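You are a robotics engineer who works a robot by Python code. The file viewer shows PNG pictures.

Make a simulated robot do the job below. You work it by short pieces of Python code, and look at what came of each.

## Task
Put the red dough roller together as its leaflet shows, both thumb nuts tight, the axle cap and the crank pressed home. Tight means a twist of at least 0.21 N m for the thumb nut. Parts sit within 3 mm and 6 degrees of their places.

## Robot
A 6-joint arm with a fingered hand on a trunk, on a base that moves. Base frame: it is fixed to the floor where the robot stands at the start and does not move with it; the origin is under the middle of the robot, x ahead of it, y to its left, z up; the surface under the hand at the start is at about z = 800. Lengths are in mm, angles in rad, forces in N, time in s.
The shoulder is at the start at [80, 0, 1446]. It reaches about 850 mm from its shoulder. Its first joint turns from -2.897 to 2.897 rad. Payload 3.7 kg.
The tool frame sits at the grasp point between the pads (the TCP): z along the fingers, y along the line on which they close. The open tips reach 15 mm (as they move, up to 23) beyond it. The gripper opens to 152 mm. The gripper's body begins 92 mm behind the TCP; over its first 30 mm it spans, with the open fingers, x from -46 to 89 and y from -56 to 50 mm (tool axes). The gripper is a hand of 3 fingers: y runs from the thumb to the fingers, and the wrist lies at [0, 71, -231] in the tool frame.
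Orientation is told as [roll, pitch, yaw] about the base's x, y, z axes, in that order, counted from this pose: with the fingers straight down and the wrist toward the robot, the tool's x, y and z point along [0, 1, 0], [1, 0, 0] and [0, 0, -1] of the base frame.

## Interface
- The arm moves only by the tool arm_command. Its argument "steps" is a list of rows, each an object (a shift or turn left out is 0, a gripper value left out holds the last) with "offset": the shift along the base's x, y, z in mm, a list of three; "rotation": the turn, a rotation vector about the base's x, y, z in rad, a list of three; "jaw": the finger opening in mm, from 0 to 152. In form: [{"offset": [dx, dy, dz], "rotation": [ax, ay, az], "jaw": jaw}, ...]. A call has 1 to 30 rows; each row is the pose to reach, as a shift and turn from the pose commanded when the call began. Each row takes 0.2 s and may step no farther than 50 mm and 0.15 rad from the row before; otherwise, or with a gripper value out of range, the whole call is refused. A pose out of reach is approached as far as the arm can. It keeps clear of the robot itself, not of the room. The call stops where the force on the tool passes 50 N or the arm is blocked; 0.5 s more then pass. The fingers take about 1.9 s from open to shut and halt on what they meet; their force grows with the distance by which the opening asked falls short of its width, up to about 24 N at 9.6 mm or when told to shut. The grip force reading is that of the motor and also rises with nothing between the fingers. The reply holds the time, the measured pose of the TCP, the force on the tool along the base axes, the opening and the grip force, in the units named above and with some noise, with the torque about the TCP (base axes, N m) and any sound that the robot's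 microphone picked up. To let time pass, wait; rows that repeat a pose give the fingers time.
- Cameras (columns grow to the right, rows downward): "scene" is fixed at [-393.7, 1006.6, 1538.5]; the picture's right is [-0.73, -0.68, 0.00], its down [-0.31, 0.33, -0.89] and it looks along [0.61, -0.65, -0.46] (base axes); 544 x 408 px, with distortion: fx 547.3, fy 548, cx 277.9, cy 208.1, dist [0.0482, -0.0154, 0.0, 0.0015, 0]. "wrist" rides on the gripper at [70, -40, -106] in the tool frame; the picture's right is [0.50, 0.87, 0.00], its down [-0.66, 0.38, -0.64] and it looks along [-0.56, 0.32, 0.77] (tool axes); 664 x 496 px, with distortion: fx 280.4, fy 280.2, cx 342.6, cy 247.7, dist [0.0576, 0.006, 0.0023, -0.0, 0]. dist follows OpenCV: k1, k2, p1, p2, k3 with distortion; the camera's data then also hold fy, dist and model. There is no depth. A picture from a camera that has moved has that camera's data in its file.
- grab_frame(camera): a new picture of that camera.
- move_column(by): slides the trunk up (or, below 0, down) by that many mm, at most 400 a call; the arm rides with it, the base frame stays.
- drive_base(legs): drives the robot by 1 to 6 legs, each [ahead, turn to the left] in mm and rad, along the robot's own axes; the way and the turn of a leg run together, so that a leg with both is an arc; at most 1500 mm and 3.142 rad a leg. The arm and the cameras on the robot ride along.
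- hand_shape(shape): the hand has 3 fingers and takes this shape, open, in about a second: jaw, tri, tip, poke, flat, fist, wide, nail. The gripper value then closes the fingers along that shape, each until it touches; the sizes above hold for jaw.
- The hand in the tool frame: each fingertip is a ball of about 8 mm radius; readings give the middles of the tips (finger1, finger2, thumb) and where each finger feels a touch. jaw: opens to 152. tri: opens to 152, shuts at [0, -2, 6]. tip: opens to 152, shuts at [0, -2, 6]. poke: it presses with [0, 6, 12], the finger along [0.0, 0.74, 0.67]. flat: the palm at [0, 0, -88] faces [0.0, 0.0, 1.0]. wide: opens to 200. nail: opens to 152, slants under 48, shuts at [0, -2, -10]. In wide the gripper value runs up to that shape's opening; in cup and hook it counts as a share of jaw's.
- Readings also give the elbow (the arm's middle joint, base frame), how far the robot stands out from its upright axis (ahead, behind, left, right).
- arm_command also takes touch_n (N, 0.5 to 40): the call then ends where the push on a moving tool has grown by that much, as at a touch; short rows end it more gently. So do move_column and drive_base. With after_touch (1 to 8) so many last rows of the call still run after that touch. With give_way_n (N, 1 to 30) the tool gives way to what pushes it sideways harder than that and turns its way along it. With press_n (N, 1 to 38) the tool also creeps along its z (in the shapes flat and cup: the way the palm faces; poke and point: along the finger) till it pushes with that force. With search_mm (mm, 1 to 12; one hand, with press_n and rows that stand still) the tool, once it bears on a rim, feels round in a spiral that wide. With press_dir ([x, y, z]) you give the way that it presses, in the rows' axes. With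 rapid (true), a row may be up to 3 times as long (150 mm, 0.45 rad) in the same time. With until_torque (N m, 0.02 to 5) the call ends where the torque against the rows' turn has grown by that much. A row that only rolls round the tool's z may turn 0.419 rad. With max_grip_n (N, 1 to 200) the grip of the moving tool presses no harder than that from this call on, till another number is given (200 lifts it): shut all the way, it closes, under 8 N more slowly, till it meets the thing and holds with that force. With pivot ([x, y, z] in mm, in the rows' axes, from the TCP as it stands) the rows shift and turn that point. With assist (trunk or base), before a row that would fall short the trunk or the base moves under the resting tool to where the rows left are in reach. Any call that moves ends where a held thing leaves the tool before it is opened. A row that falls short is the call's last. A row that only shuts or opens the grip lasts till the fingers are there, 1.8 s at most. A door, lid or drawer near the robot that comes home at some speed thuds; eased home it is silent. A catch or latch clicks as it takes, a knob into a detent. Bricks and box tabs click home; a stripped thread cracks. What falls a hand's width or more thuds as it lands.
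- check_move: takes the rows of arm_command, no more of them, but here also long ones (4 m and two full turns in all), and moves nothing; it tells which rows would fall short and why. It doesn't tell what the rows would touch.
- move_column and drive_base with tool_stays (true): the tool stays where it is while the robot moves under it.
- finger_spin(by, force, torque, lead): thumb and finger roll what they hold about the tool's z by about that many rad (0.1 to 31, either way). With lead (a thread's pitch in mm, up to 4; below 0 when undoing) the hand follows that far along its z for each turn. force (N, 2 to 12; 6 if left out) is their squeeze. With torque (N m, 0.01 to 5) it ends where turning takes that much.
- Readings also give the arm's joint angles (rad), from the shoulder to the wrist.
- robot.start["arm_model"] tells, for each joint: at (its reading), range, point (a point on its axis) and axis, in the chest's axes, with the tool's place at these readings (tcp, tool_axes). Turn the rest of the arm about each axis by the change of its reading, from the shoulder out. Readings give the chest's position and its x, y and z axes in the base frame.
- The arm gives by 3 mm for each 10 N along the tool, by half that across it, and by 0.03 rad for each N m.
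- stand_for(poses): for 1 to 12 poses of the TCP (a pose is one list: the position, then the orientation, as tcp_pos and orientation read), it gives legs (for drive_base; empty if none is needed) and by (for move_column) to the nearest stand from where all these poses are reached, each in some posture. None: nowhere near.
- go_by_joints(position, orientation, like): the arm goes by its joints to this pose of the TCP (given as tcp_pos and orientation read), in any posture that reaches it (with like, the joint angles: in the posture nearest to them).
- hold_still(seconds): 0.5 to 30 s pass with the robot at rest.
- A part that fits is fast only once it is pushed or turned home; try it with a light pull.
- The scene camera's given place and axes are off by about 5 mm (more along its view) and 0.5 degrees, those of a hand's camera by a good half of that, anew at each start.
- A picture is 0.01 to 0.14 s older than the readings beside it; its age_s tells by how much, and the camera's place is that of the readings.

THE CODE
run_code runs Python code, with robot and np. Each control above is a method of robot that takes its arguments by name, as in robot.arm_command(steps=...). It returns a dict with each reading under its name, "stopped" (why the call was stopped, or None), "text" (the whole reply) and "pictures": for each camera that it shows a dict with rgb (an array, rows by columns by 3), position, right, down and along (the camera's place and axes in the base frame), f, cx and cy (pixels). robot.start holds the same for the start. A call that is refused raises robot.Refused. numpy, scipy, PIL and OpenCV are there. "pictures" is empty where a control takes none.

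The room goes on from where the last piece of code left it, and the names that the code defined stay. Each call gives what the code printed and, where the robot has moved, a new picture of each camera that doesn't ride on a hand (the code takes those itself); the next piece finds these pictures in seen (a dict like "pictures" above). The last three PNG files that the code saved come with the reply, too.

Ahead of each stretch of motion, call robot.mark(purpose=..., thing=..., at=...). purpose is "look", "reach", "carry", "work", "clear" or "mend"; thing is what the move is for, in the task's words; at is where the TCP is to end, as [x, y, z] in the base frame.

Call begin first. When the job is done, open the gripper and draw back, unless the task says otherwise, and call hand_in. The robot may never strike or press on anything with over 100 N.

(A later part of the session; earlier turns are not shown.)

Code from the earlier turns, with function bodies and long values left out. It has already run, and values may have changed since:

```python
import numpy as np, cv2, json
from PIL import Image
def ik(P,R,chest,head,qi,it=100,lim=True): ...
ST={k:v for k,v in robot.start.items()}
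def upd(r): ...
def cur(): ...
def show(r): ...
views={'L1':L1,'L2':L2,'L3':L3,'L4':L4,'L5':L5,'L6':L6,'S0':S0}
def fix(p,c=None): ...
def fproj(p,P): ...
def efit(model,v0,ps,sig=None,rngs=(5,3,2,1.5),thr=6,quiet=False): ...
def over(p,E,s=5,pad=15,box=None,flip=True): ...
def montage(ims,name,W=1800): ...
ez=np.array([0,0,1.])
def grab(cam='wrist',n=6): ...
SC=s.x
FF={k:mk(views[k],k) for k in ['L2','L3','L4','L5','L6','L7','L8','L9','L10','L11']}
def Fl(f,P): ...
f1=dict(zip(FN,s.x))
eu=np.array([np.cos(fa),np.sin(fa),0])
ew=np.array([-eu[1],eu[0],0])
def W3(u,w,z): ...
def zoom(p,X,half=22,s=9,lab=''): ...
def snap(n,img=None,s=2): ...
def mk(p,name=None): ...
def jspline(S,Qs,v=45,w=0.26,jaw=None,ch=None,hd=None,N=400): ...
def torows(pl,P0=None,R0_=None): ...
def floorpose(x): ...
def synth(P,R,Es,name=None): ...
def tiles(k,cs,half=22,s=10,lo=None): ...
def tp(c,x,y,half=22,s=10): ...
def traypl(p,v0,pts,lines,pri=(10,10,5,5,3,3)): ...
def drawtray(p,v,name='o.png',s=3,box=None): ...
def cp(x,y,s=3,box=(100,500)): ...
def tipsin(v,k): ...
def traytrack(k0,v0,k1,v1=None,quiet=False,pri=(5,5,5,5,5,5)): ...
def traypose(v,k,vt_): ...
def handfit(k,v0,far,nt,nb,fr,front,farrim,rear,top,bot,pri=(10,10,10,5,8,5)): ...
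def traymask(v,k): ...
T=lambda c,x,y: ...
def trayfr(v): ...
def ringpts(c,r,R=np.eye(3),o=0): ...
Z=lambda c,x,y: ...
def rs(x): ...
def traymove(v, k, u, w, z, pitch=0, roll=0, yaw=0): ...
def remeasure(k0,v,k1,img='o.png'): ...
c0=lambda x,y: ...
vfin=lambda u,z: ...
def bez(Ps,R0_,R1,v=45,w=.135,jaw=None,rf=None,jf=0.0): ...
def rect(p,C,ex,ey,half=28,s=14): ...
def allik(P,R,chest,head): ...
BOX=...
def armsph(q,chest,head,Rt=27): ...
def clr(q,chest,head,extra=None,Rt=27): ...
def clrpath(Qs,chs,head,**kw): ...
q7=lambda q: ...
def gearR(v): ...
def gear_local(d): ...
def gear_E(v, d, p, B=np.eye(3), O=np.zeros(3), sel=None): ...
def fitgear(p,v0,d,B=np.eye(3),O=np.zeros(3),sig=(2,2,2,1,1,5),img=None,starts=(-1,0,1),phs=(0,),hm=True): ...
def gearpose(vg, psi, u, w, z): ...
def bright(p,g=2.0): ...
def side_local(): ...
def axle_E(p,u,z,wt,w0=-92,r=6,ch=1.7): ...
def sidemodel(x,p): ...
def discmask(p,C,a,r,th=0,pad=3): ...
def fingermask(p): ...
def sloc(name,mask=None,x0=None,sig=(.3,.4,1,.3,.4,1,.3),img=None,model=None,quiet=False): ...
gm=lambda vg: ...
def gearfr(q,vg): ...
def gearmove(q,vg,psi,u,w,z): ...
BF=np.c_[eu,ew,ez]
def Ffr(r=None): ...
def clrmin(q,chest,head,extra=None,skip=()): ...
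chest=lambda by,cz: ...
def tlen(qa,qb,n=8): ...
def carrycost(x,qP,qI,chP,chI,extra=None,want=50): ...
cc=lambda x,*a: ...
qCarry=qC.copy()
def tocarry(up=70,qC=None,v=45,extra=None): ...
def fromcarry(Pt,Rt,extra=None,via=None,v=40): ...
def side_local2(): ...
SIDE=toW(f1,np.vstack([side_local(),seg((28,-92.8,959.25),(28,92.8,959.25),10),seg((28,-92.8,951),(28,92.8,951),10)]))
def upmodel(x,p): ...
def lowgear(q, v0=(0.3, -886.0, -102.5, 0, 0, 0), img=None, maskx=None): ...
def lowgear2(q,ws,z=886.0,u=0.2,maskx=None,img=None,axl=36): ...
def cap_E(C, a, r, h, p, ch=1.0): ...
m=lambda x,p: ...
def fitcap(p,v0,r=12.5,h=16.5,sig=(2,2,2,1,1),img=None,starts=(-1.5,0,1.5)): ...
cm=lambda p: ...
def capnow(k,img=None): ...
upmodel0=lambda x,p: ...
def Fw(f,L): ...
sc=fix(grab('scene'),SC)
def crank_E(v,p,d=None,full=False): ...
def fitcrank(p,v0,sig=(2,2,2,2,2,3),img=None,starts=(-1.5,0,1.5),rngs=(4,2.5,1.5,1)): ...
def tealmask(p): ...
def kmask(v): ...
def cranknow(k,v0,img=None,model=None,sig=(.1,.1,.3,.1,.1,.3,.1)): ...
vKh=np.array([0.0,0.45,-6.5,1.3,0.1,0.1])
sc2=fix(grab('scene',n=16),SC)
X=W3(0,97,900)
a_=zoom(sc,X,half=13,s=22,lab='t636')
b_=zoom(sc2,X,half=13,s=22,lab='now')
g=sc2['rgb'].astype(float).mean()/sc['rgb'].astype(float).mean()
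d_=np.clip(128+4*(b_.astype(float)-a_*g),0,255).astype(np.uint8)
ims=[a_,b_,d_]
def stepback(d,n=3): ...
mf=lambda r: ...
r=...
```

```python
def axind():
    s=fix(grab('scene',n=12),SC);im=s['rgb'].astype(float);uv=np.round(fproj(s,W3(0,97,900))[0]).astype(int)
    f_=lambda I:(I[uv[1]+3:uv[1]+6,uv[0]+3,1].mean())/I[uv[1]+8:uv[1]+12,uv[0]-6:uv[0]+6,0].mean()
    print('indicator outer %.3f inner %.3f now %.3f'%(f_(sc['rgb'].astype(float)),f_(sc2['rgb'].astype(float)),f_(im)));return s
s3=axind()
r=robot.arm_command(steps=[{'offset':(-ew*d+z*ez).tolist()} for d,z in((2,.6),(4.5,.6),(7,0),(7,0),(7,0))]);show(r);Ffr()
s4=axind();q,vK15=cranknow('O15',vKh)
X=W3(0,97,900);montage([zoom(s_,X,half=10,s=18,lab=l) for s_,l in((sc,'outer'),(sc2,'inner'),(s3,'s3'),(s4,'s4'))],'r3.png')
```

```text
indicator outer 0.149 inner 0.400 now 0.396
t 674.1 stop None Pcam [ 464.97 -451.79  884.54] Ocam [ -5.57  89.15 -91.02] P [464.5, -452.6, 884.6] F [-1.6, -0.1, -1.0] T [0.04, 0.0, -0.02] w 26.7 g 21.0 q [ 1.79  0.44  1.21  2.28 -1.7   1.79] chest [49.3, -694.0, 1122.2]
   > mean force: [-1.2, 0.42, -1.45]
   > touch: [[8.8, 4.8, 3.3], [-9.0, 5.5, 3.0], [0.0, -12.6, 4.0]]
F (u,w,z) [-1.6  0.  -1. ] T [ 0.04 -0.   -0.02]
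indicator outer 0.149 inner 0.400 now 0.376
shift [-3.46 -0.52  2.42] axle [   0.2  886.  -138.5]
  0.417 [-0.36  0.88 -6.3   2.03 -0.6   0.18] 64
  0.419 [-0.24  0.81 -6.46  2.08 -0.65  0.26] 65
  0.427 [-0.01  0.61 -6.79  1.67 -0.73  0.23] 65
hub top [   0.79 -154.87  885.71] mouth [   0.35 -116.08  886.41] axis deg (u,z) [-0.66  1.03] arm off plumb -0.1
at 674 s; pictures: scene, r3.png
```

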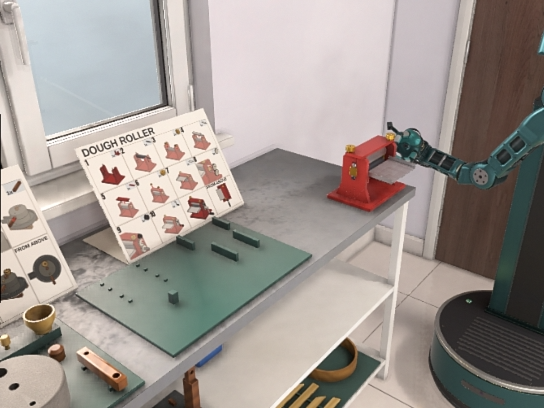

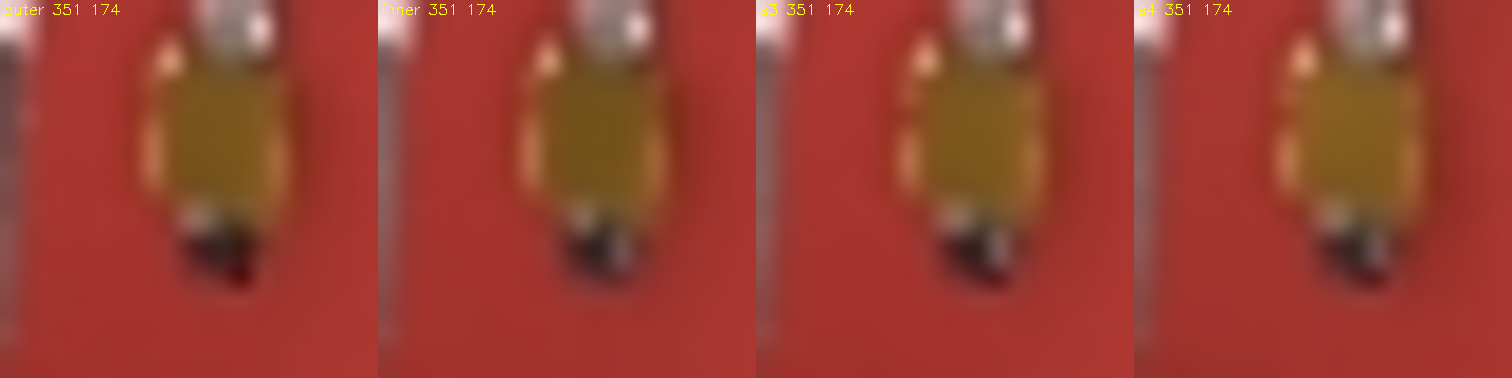

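```python
import inspect
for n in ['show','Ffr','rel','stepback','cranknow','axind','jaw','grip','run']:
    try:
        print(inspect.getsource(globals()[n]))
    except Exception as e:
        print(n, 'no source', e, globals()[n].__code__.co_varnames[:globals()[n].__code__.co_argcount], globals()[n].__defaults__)
print({k:(v if k not in ('pictures','text') else '') for k,v in ST.items()} if isinstance(ST,dict) else type(ST))
```

```text
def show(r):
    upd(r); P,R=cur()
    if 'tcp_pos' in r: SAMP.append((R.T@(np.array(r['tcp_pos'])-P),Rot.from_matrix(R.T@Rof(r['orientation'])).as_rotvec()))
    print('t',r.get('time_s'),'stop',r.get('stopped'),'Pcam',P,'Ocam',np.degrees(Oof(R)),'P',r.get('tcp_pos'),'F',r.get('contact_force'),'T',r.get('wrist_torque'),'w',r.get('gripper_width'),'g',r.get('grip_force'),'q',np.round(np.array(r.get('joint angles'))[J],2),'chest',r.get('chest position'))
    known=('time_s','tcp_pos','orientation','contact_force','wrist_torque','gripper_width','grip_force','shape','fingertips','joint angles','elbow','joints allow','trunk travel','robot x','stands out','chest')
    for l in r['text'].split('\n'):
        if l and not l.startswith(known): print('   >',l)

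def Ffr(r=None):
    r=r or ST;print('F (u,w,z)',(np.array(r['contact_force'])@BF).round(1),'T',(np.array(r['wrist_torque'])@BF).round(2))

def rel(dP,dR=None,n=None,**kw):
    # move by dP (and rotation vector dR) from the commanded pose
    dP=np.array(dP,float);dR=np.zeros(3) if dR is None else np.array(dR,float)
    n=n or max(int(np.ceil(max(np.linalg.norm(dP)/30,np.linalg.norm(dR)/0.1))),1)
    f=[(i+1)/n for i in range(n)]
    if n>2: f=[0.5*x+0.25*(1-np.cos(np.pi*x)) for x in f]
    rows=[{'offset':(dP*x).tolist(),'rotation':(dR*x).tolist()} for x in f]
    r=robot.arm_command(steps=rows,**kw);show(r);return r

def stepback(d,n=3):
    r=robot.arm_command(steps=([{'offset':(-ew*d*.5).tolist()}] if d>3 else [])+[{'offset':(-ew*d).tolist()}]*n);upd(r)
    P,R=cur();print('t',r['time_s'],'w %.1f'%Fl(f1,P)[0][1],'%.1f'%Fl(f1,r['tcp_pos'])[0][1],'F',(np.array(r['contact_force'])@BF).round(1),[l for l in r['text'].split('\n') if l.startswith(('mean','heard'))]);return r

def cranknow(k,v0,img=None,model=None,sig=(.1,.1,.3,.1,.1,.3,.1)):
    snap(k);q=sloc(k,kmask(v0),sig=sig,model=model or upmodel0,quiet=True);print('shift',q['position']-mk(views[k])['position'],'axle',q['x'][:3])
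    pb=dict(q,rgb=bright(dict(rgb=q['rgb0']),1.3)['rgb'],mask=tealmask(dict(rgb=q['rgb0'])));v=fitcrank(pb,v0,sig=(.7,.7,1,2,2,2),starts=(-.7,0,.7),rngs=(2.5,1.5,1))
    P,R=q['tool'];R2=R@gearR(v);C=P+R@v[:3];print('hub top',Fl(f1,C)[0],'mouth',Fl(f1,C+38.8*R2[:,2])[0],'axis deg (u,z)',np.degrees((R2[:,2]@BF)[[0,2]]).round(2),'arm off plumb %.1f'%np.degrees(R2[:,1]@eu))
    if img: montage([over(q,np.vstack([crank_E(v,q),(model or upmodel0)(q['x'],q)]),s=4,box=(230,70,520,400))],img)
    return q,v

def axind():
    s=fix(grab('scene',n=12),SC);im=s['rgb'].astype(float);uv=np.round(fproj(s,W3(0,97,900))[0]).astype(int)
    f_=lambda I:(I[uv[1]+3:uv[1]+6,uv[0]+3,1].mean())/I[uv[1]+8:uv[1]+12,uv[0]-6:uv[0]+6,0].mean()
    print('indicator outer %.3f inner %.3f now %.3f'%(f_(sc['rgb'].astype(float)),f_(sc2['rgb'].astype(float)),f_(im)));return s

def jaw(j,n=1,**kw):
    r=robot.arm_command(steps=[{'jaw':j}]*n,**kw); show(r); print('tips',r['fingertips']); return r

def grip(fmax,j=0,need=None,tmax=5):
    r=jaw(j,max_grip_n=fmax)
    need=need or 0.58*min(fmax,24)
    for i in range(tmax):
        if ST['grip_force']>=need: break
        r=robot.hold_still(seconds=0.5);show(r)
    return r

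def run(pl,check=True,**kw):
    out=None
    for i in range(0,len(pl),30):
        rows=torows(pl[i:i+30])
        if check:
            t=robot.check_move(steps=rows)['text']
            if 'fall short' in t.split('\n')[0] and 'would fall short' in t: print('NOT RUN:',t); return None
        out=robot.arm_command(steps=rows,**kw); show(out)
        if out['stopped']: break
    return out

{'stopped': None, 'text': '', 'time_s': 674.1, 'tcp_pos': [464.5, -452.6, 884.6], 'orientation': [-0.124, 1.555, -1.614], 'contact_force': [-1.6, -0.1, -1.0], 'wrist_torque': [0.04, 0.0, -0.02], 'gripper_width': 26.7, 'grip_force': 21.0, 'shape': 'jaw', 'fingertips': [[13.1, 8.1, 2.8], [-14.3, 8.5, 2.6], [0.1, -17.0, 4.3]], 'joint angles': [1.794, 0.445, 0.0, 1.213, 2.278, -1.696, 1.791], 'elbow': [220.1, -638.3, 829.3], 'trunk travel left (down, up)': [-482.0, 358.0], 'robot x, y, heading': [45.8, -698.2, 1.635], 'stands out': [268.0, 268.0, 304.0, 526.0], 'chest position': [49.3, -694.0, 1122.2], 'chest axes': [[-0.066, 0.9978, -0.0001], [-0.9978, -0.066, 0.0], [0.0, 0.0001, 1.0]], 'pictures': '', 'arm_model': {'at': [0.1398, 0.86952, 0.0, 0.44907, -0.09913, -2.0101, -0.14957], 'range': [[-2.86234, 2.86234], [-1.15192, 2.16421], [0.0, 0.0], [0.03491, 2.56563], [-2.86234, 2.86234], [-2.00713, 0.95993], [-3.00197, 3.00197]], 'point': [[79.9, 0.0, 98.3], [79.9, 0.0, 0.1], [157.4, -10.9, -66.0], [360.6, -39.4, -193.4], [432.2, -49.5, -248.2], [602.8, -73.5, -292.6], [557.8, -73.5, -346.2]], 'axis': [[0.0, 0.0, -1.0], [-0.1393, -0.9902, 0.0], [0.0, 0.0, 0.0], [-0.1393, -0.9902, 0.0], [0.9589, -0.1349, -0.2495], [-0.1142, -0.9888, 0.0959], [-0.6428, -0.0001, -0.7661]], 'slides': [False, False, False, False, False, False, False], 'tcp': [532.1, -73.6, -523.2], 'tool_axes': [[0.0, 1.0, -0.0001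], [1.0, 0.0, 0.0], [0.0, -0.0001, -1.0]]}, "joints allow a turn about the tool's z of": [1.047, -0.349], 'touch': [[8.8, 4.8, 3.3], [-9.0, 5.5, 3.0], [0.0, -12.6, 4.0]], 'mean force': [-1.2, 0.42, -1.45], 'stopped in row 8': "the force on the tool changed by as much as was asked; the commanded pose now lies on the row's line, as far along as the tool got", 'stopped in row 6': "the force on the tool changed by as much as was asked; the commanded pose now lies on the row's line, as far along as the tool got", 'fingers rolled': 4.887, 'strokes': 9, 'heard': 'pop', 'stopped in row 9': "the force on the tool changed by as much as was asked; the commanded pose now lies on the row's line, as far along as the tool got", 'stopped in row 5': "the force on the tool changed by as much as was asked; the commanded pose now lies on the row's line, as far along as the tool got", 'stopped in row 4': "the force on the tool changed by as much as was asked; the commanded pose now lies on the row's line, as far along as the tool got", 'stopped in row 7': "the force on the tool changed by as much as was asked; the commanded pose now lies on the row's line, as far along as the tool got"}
at 674 s; pictures: none, as the robot has not moved
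```

```python
P,R=cur()
robot.mark(purpose='mend',thing='crank',at=(P+13.5*ew).round(1).tolist())
ds=[2,4.5,7,9,11,13,15,16.5]
rows=[{'offset':(ew*d-eu*0.5*min(1,d/4.5)).tolist()} for d in ds]
r=robot.arm_command(steps=rows,touch_n=7);show(r);Ffr(r)
print(Fl(f1,cur()[0])[0],Fl(f1,r['tcp_pos'])[0])
q,vK2=cranknow('O16',vKh,'crankO16');s=axind()
```

```text
t 676.0 stop None Pcam [ 461.44 -437.69  884.75] Ocam [-11.29  89.21 -96.93] P [460.9, -440.0, 884.7] F [-0.9, -5.2, -0.6] T [0.01, 0.04, 0.03] w 26.7 g 21.4 q [ 1.76  0.43  1.24  2.27 -1.66  1.78] chest [50.2, -695.0, 1121.0]
   > touch: [[9.0, 5.3, 3.5], [-9.5, 5.6, 2.9], [-0.9, -11.5, 4.8]]
   > heard: snap
F (u,w,z) [-1.3 -5.1 -0.6] T [0.01 0.04 0.03]
[   1.27 -134.34  884.75] [   0.56 -136.6   884.7 ]
shift [-1.07 -1.28  1.93] axle [   0.2  886.  -138.5]
  0.398 [-0.15  0.37 -7.37  0.84 -0.24  0.21] 64
  0.399 [-0.19  0.39 -7.31  0.81 -0.24  0.19] 64
  0.400 [-0.17  0.38 -7.34  0.82 -0.23  0.2 ] 64
hub top [   0.63 -142.66  885.98] mouth [   0.47 -103.86  885.96] axis deg (u,z) [-0.24 -0.03] arm off plumb -0.1
Traceback (most recent call last):
  File "code282", line 7, in <module>
    q,vK2=cranknow('O16',vKh,'crankO16');s=axind()
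          ~~~~~~~~^^^^^^^^^^^^^^^^^^^^^^
  File "code271", line 13, in cranknow
    if img: montage([over(q,np.vstack([crank_E(v,q),(model or upmodel0)(q['x'],q)]),s=4,box=(230,70,520,400))],img)
            ~~~~~~~^^^^^^^^^^^^^^^^^^^^^^^^^^^^^^^^^^^^^^^^^^^^^^^^^^^^^^^^^^^^^^^^^^^^^^^^^^^^^^^^^^^^^^^^^^^^^^^^
  File "code15", line 70, in montage
    Image.fromarray(out).save(name)
    ~~~~~~~~~~~~~~~~~~~~~~~~~^^^^^^
ValueError: unknown file extension:
at 676 s; pictures: scene
```

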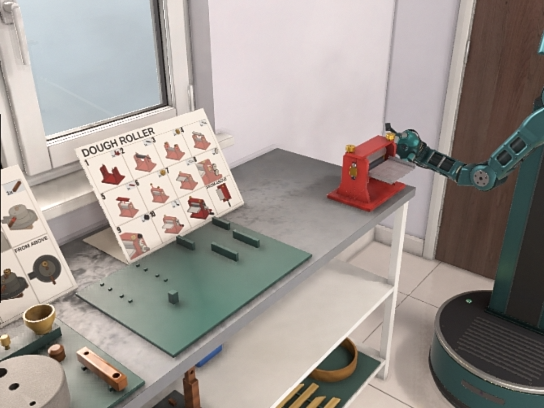

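```python
q,vK2=cranknow('O16b',vKh,'crankO16.png');s=axind()
P,R=cur()
print('tool axes in frame',(R.T@BF).round(3))
for t in ST['fingertips']: print(Fl(f1,P+R@np.array(t))[0])
```

```text
shift [-1.06 -1.3   1.91] axle [   0.2  886.  -138.5]
  0.396 [-0.16  0.37 -7.36  0.84 -0.24  0.21] 66
  0.397 [-0.19  0.39 -7.31  0.82 -0.24  0.2 ] 65
  0.397 [-0.16  0.34 -7.38  0.84 -0.23  0.2 ] 66
hub top [   0.63 -142.67  885.96] mouth [   0.47 -103.87  885.95] axis deg (u,z) [-0.24 -0.02] arm off plumb -0.1
indicator outer 0.149 inner 0.400 now 0.368
tool axes in frame [[ 1.    0.01 -0.  ]
 [-0.   -0.01 -1.  ]
 [-0.01  1.   -0.01]]
[  14.84 -131.88  877.38]
[ -13.06 -131.92  876.26]
[   1.4  -129.81  901.69]
at 676 s; pictures: crankO16.png
```

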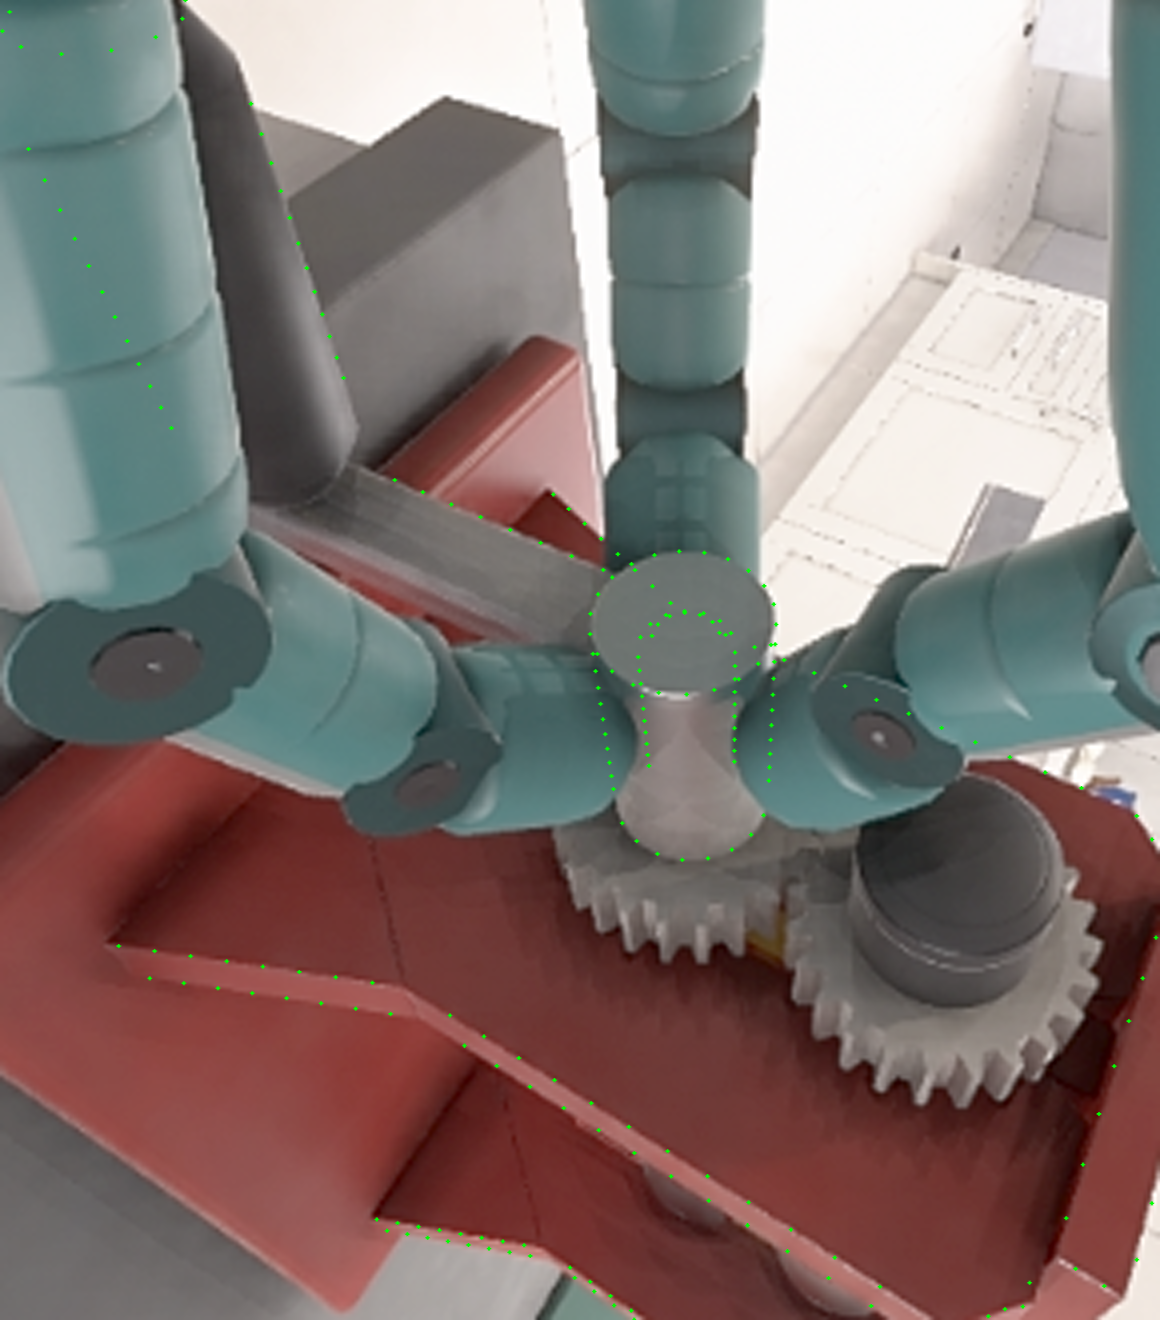

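```python
P,R=cur()
robot.mark(purpose='clear',thing='crank',at=(P-42*ew).round(1).tolist())
rows=[{'offset':(-ew*1.8+eu*0.3).tolist()},{'offset':(-ew*1.8+eu*0.3).tolist(),'jaw':38},{'offset':(-ew*1.8+eu*0.3).tolist(),'jaw':38}]
r=robot.arm_command(steps=rows);show(r);Ffr(r);print(r['fingertips'])
ok=r['gripper_width']>34 and 'pop' not in r['text']
if ok:
    rows=[{'offset':(-ew*d).tolist(),'jaw':j} for d,j in [(4,42),(12,46),(24,52),(35,58),(40,62)]]
    r=robot.arm_command(steps=rows,touch_n=4);show(r);Ffr(r)
snap('O17');p=mk(views['O17']);
Image.fromarray(p['rgb']).resize((1328,992),Image.LANCZOS).save('O17w.png')
```

```text
t 677.7 stop None Pcam [ 463.63 -437.01  884.13] Ocam [-11.47  89.13 -96.99] P [461.4, -437.4, 883.7] F [-0.4, -0.3, -0.1] T [-0.01, 0.0, -0.01] w 37.6 g 0.0 q [ 1.76  0.43  1.23  2.27 -1.67  1.78] chest [50.3, -694.7, 1121.7]
   > mean force: [0.02, -0.26, -0.02]
   > touch: [-, -, [0.7, -28.3, 15.0]]
F (u,w,z) [-0.4 -0.3 -0.1] T [-0.01  0.   -0.01]
[[22.8, 12.4, 5.9], [-23.3, 12.3, 6.1], [-0.1, -25.3, 5.7]]
t 680.0 stop None Pcam [ 464.82 -477.47  884.84] Ocam [ -9.96  89.1  -95.53] P [463.6, -478.4, 884.3] F [0.4, 0.1, 0.7] T [-0.02, 0.02, 0.01] w 61.3 g 0.0 q [ 1.85  0.46  1.18  2.29 -1.74  1.82] chest [50.2, -694.6, 1121.7]
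F (u,w,z) [0.4 0.1 0.7] T [-0.02  0.02  0.01]
at 680 s; pictures: scene, O17w.png
```

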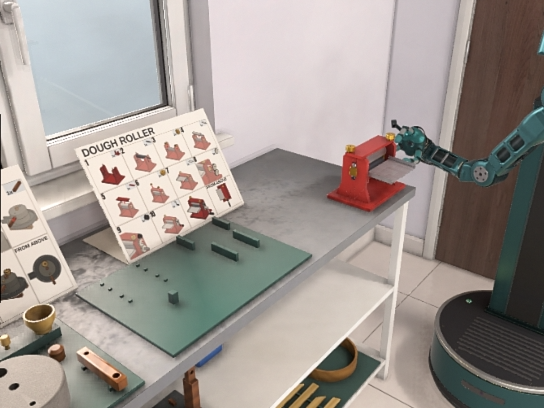

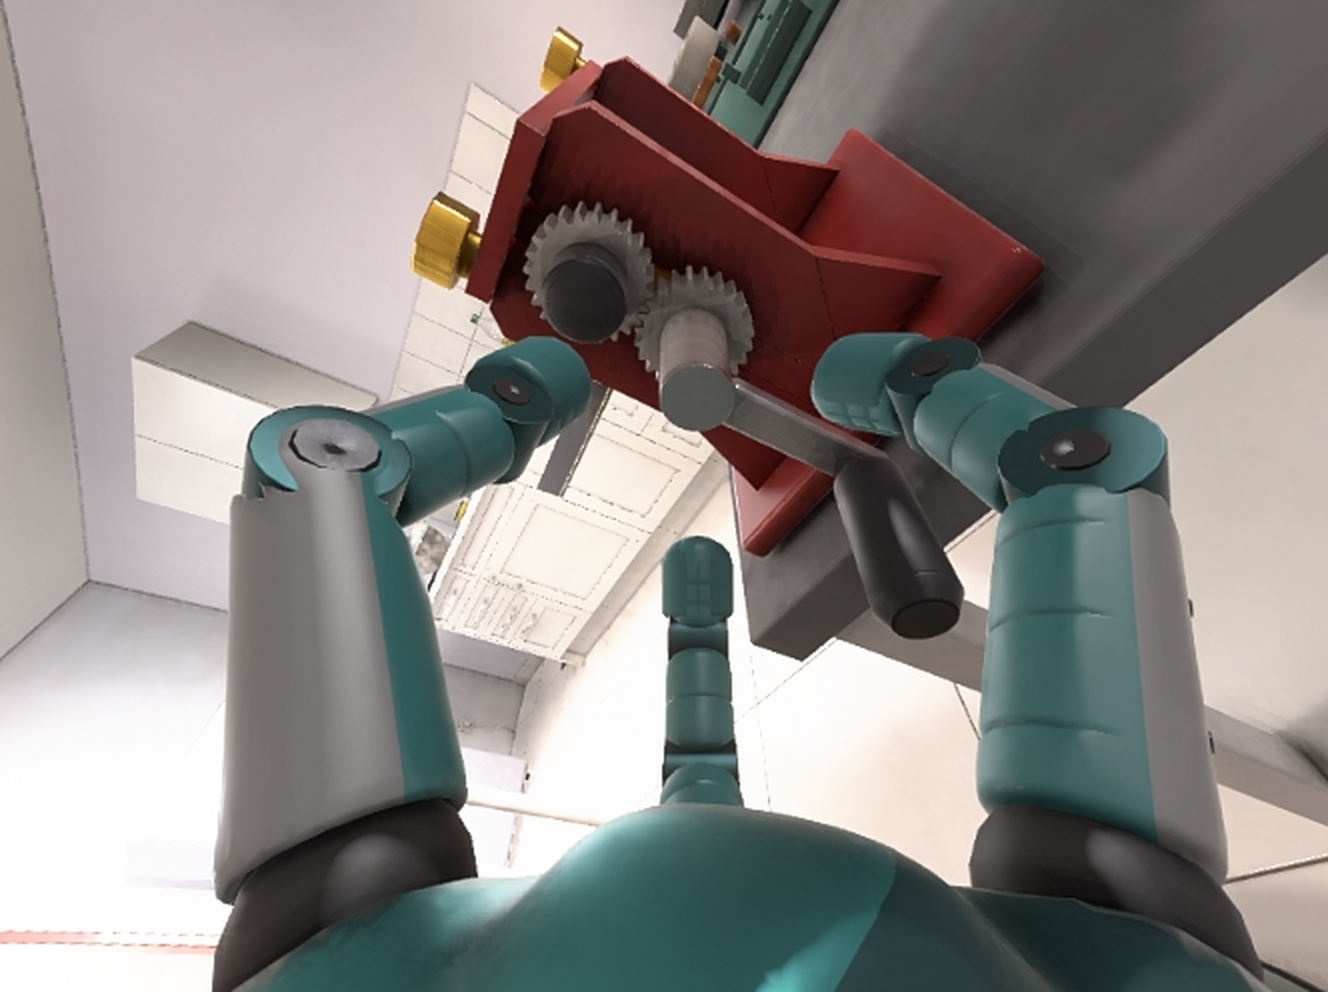

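```python
P,R=p['tool'] if 'tool' in p else cur()
C0=W3(0.4,-142.6,886)
Rk=np.c_[eu,-ez,ew]
print(np.linalg.det(Rk))
v0=np.r_[R.T@(C0-P),0.9,-0.2,0.2];print(v0)
sidem=lambda x,p:SIDE
q=sloc('O17',kmask(v0),sig=(.1,.1,.3,.1,.1,.3,.1),model=sidem);print('shift',q['position']-mk(views['O17'])['position'])
P,R=q['tool'];v0=np.r_[R.T@(C0-P),0.9,-0.2,0.2]
pb=dict(q,rgb=bright(dict(rgb=q['rgb0']),1.3)['rgb'],mask=tealmask(dict(rgb=q['rgb0'])));v=fitcrank(pb,v0,sig=(.7,.7,3,2,2,3),starts=(-3,-1.5,0,1.5),rngs=(2.5,1.5,1))
R2=R@gearR(v);C=P+R@v[:3];print('hub top',Fl(f1,C)[0],'mouth',Fl(f1,C+38.8*R2[:,2])[0],'axis deg (u,z)',np.degrees((R2[:,2]@BF)[[0,2]]).round(2),'arm off plumb %.1f'%np.degrees(R2[:,1]@eu))
montage([over(q,np.vstack([crank_E(v,q),SIDE]),s=4,box=(190,0,530,330))],'crankO17.png')
qO17=q
```

```text
1.0
[-1.21 -1.65 31.65  0.9  -0.2   0.2 ]
  0.311 shift [-3.1  -1.29  2.78] x [   0.2  886.  -138.5    0.2  924.9 -114.8    1.8] n 131 med 0.16
  0.312 shift [-3.1  -1.3   2.77] x [   0.2  886.  -138.5    0.2  924.9 -114.8    1.8] n 131 med 0.18
  0.312 shift [-3.1  -1.3   2.77] x [   0.2  886.  -138.5    0.2  924.9 -114.8    1.8] n 131 med 0.16
shift [-3.1  -1.29  2.78]
  0.274 [ 0.7   0.22 32.69  1.15 -0.34  0.26] 93
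  0.277 [ 0.66  0.3  32.73  1.26 -0.34  0.33] 93
  0.277 [ 0.69  0.28 32.7   1.27 -0.35  0.35] 93
  0.277 [ 0.68  0.29 32.71  1.26 -0.35  0.34] 93
hub top [   0.18 -142.31  886.26] mouth [  -0.03 -103.51  886.33] axis deg (u,z) [-0.31  0.12] arm off plumb -0.2
at 680 s; pictures: crankO17.png
```

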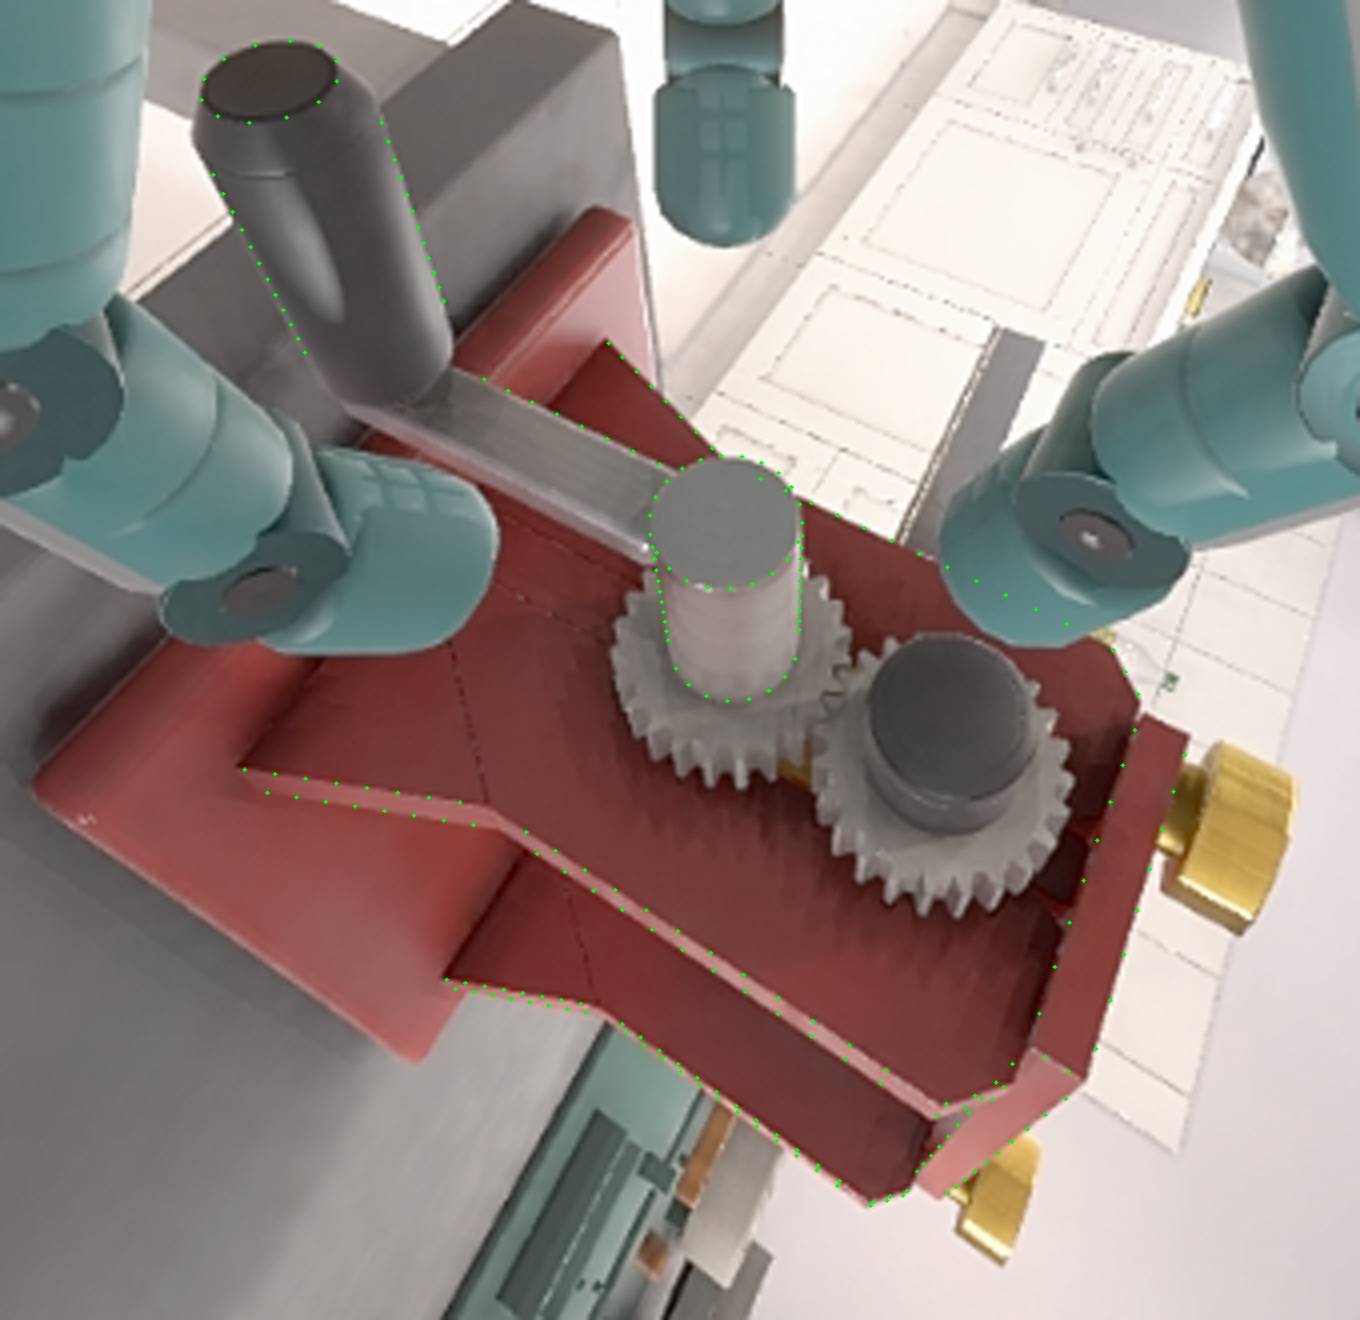

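```python
q=qO17;P,R=q['tool']
c0=np.r_[R.T@(W3(0.2,-119.5,924.9)-P),0.9,-0.2]
pb=dict(q,rgb=bright(dict(rgb=q['rgb0']),1.3)['rgb'],mask=tealmask(dict(rgb=q['rgb0'])))
vc=fitcap(pb,c0,sig=(.7,.7,3,1.5,1.5),starts=(-2,0,2));print('cap top',Fl(f1,P+R@vc[:3])[0])
ims=[]
vl=lowgear2(q,(-101,-103,-105),maskx=discmask(q,W3(0.2,-142.4,886),ew,11.5,39),img=ims)
vu=lowgear2(q,(-101,-103,-105),z=924.9,maskx=discmask(q,W3(0.2,-119.5,924.9),ew,13,17),img=ims)
montage(ims,'gearsO17.png')
# retreat plan
qn=np.array(ST['joint angles'])
pl=jspline([0,1],[qn,qCarry],jaw=None)
for x in pl: print(Fl(f1,x[0])[0].round(0),(x[1][:,2]@BF).round(2),(x[1][:,1]@BF).round(2))
print(BOX)
```

```text
0.311 [  1.63 -38.57  51.81   1.68   0.64] 30
  0.324 [  1.36 -38.59  52.24   1.61   1.14] 30
  0.329 [  1.06 -38.53  52.58   1.66   2.02] 30
cap top [   1.08 -122.49  924.69]
  0.337 [   1.04 -886.44 -104.53   -0.06   -0.09   10.52] phase ccw 4.5
  0.338 [   1.1  -886.48 -104.71   -0.05   -0.08   10.52] phase ccw 4.5
  0.340 [   0.95 -886.38 -104.28   -0.03   -0.09   10.53] phase ccw 4.5
  0.401 [   0.93 -924.82 -104.27   -0.08   -0.25   11.36] phase ccw 3.6
  0.402 [   0.81 -924.82 -103.93   -0.06   -0.23   11.41] phase ccw 3.6
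  0.408 [   1.03 -924.83 -104.54   -0.09   -0.26   11.37] phase ccw 3.6
[  14. -178.  892.] [-0.02  1.   -0.06] [-0.   -0.06 -1.  ]
[  39. -180.  909.] [-0.03  0.99 -0.14] [-0.   -0.14 -0.99]
[  70. -184.  938.] [-0.05  0.97 -0.25] [-0.01 -0.25 -0.97]
[  97. -188.  971.] [-0.06  0.93 -0.35] [-0.01 -0.35 -0.94]
[ 118. -193. 1008.] [-0.05  0.89 -0.45] [-0.02 -0.45 -0.89]
[ 133. -198. 1048.] [-0.04  0.84 -0.53] [-0.03 -0.54 -0.84]
[ 140. -200. 1075.] [-0.03  0.81 -0.59] [-0.05 -0.59 -0.81]
[ 143. -202. 1087.] [-0.02  0.79 -0.61] [-0.05 -0.61 -0.79]
{'frame': ([-42, -96, 800], [42, 96, 978]), 'tray': ([-116, -74, 892], [-25, 74, 912]), 'plate': ([-73, -109, 800], [73, 109, 816]), 'table': ([-97, -139, 760], [600, 1500, 809]), 'axles': ([-6, -139, 879], [6, -90, 930]), 'gears': ([-21, -116, 864], [21, -88, 945])}
at 680 s; pictures: gearsO17.png
```

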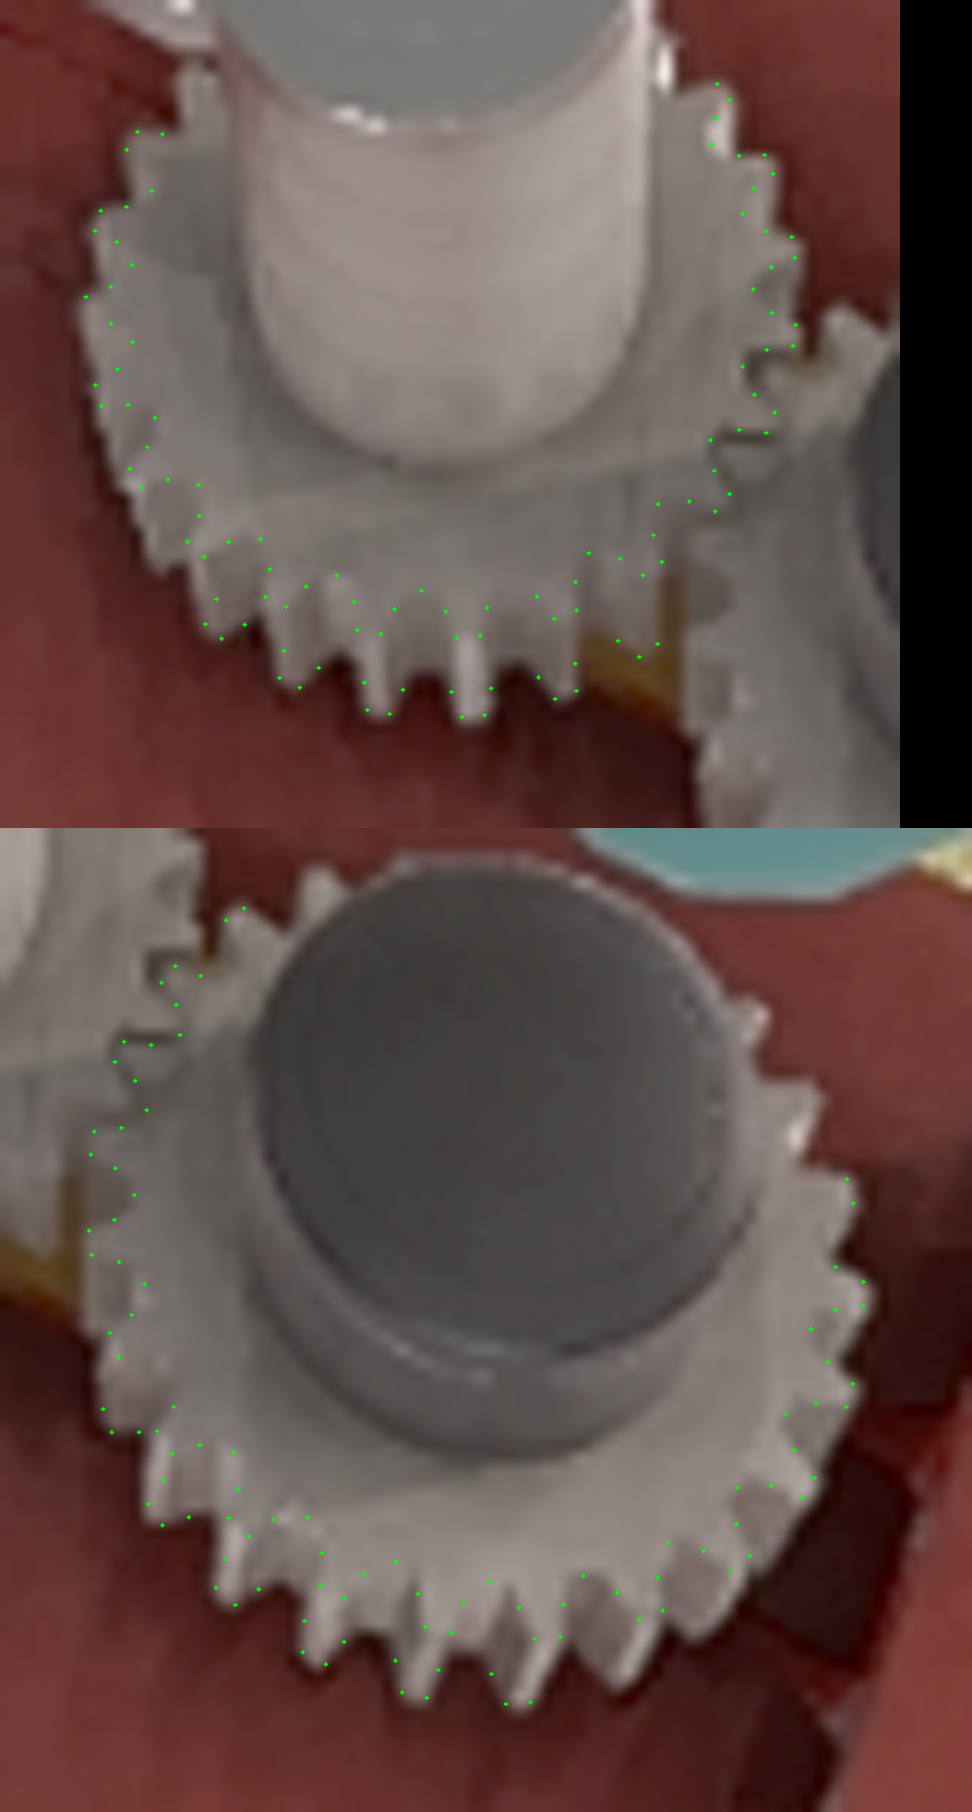

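```python
print(list(views.keys())[-40:]); print(list(FF.keys())[-30:])
for k in list(views.keys())[-32:]:
    pp=mk(views[k]);print(k,Fl(f1,pp['position'])[0].round(0),Fl(f1,pp['tool'][0])[0].round(1) if 'tool' in pp else '')
```

```text
['M5', 'M6', 'M7', 'M8', 'M9', 'M10', 'M11', 'M12', 'N0', 'N1', 'N2', 'N3', 'N4', 'N5', 'N6', 'N7', 'N8', 'N9', 'N10', 'N11', 'N12', 'O0', 'O1', 'O2', 'O3', 'O4', 'O5', 'O6', 'O7', 'O8', 'O9', 'O10', 'O11', 'O12', 'O13', 'O14', 'O15', 'O16', 'O16b', 'O17']
['N2', 'N3', 'N4', 'N5', 'N6', 'N7', 'N8', 'N9', 'N10', 'N11', 'N12', 'O0', 'O1', 'O2', 'O3', 'O4', 'O5', 'O6', 'O7', 'O8', 'O9', 'O10', 'O11', 'O12', 'O13', 'O14', 'O15', 'O16', 'O16b', 'O17']
N0 [ 75. 562. 982.] [  1.  519.4 872.3]
N1 [ 82. 562. 938.] [  7.1 519.3 828.3]
N2 [ 79. 563. 936.] [  4.7 520.5 826.2]
N3 [ 224. -211. 1184.] [ 148.  -148.5 1086.4]
N4 [  74. -278.  968.] [  -0.4 -167.9  925.4]
N5 [  76. -243.  965.] [   1.3 -133.3  923.7]
N6 [  77. -228.  967.] [   2.3 -118.5  925.8]
N7 [  76. -226.  966.] [   1.9 -115.4  924.6]
N8 [  76. -227.  967.] [   1.2 -117.6  925.1]
N9 [  77. -236.  966.] [   2.4 -125.6  924.5]
N10 [  76. -231.  966.] [   1.2 -121.4  924.7]
N11 [  75. -234.  967.] [   0.8 -124.5  926. ]
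N12 [  83. -276.  976.] [   8.6 -166.   934.3]
O0 [ 219.  446. 1182.] [ 139.7  504.8 1084. ]
O1 [109. 860. 995.] [ 36.8 815.1 885. ]
O2 [109. 855. 956.] [ 37.2 810.2 845.8]
O3 [111. 857. 952.] [ 38.1 812.5 841.9]
O4 [111. 855. 978.] [ 38.6 811.3 868. ]
O5 [ 221.  448. 1186.] [ 141.6  505.8 1087.7]
O6 [ 224. -258. 1186.] [ 146.1 -198.  1088. ]
O7 [  71. -317.  932.] [  -1.2 -208.9  883.6]
O8 [  77. -284.  933.] [   3.9 -175.3  886.6]
O9 [  75. -263.  931.] [   2.  -154.9  884.2]
O10 [  75. -244.  933.] [   1.4 -135.2  886.6]
O11 [  76. -249.  931.] [   2.  -140.1  885.1]
O12 [  75. -243.  932.] [   1.8 -134.7  885.8]
O13 [  75. -241.  931.] [   1.7 -131.9  885.5]
O14 [  75. -250.  930.] [   2.  -141.5  884.2]
O15 [  77. -257.  931.] [   3.8 -148.7  884.5]
O16 [  74. -243.  931.] [   1.3 -134.3  884.8]
O16b [  74. -243.  931.] [   1.3 -134.3  884.8]
O17 [  75. -283.  931.] [   1.8 -174.3  884.8]
at 680 s; pictures: none, as the robot has not moved
```

```python
ims=[]
for k in ['N12','O8','O17']:
    q=FF[k];P,R=q['tool']
    pb=dict(q,rgb=bright(dict(rgb=q['rgb0']),1.3)['rgb'],mask=tealmask(dict(rgb=q['rgb0'])))
    if k=='O8': pb['mask']=pb['mask']|kmask(vKh)(q)
    m=lambda x,p:cap_E(W3(x[0],x[1],x[2]),ew,12.5,16.5,p)
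    for sg in ([.1,3,.3],[1,3,1]):
        out=[]
        for w0 in (-118,-119.5,-121,-122.5):
            x=efit(m,np.array([0.2,w0,924.9]),[pb],sg,rngs=(3,2,1.5,1),thr=3,quiet=True);out.append(x.round(1))
        print(k,sg,out)
    E=m([0.2,-119.5,924.9],q);uv=fproj(q,W3(0.2,-110,924.9))[0].astype(int)
    ims.append(over(pb,E,s=9,box=(uv[0]-45,max(uv[1]-45,0),uv[0]+45,uv[1]+45)))
montage(ims,'capcmp17.png',2500)
```

```text
N12 [0.1, 3, 0.3] [array([   0.3, -120.1,  924.7]), array([   0.3, -120.1,  924.7]), array([   0.3, -120.1,  924.7]), array([   0.3, -120.1,  924.7])]
N12 [1, 3, 1] [array([   1.3, -121.8,  925.2]), array([   1.3, -121.9,  925.2]), array([   1.3, -121.9,  925.3]), array([   1.3, -121.9,  925.3])]
O8 [0.1, 3, 0.3] [array([   0.3, -120. ,  924.9]), array([   0.3, -120. ,  924.9]), array([   0.3, -120. ,  924.9]), array([   0.3, -120.1,  924.9])]
O8 [1, 3, 1] [array([   0.9, -121.4,  925. ]), array([   0.9, -121.4,  925. ]), array([   0.9, -121.4,  925. ]), array([   1. , -121.5,  925. ])]
O17 [0.1, 3, 0.3] [array([   0.3, -120.2,  924.9]), array([   0.3, -120.3,  924.9]), array([   0.3, -120.3,  924.9]), array([   0.3, -120.3,  924.9])]
O17 [1, 3, 1] [array([   1.2, -122.4,  924.8]), array([   1.2, -122.5,  924.8]), array([   1.2, -122.5,  924.8]), array([   1.2, -122.6,  924.8])]
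at 680 s; pictures: none, as the robot has not moved
```

```python
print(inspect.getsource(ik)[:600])
qn=np.array(ST['joint angles'])
pl=jspline([0,1],[qn,qCarry],v=40,jaw=None)
P,R=cur()
n=len(pl);pl2=[]
for i,x in enumerate(pl):
    s=(i+1)/n;b=np.sin(np.pi*min(1,s*1.15))*1.0
    pl2.append((x[0]+ez*14*b-ew*8*b-eu*8*b,x[1],float(min(152,62+13*(i+1)*s**0.3))))
for x in pl2: print(Fl(f1,x[0])[0].round(0),round(x[2]))
rows=torows(pl2)
prev=np.zeros(3);pr=np.zeros(3)
for r_ in rows:
    print(np.linalg.norm(np.array(r_['offset'])-prev).round(1),np.linalg.norm(np.array(r_['rotation'])-pr).round(3),end=' | ');prev=np.array(r_['offset']);pr=np.array(r_['rotation'])
print();print(robot.check_move(steps=rows)['text'])
```

```text
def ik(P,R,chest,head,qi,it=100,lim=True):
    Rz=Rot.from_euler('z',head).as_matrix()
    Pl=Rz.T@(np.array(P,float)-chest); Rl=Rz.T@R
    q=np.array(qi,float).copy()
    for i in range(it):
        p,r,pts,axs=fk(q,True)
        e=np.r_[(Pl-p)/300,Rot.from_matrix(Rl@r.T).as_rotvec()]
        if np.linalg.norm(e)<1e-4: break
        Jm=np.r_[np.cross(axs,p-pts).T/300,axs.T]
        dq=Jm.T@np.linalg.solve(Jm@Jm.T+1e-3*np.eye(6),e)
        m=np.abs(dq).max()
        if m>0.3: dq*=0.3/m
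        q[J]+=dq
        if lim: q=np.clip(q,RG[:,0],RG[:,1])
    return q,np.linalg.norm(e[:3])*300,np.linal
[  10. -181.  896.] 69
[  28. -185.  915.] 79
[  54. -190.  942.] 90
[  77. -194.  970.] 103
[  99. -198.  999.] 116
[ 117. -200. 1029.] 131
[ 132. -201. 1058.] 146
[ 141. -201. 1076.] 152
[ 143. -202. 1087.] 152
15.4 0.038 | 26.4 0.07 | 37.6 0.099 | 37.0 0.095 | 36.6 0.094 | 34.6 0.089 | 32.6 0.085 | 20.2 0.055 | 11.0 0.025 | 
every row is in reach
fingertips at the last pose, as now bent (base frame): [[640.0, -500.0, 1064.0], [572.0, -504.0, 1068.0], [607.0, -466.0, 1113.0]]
at 680 s; pictures: scene
```

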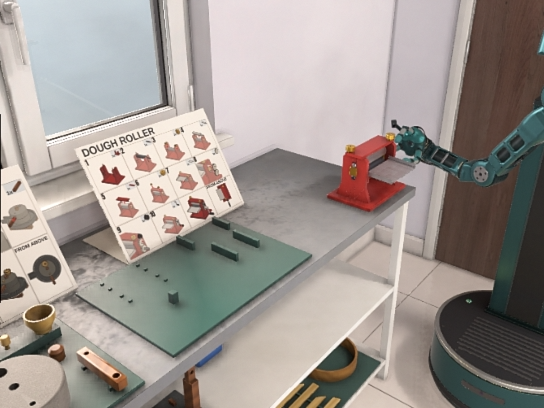

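```python
robot.mark(purpose='clear',thing='red dough roller',at=pl2[-1][0].round(1).tolist())
r=robot.arm_command(steps=rows);show(r)
snap('P0');p=mk(views['P0'])
Image.fromarray(p['rgb']).resize((1328,992),Image.LANCZOS).save('P0w.png')
s=fix(grab('scene',n=12),SC)
uv=fproj(s,W3(0,0,900))[0].astype(int)
Image.fromarray(s['rgb'].astype(np.uint8)).crop((uv[0]-70,uv[1]-60,uv[0]+70,uv[1]+60)).resize((1260,1080),Image.LANCZOS).save('P0s.png')
```

```text
t 682.2 stop None Pcam [ 607.95 -493.31 1088.34] Ocam [ -5.17  52.5  -90.57] P [607.5, -494.7, 1087.8] F [0.1, -1.2, 1.3] T [0.01, 0.0, 0.0] w 144.2 g 0.0 q [ 1.82  1.36  0.67  1.72 -1.76  2.11] chest [50.3, -694.7, 1121.7]
at 682 s; pictures: scene, P0w.png, P0s.png
```

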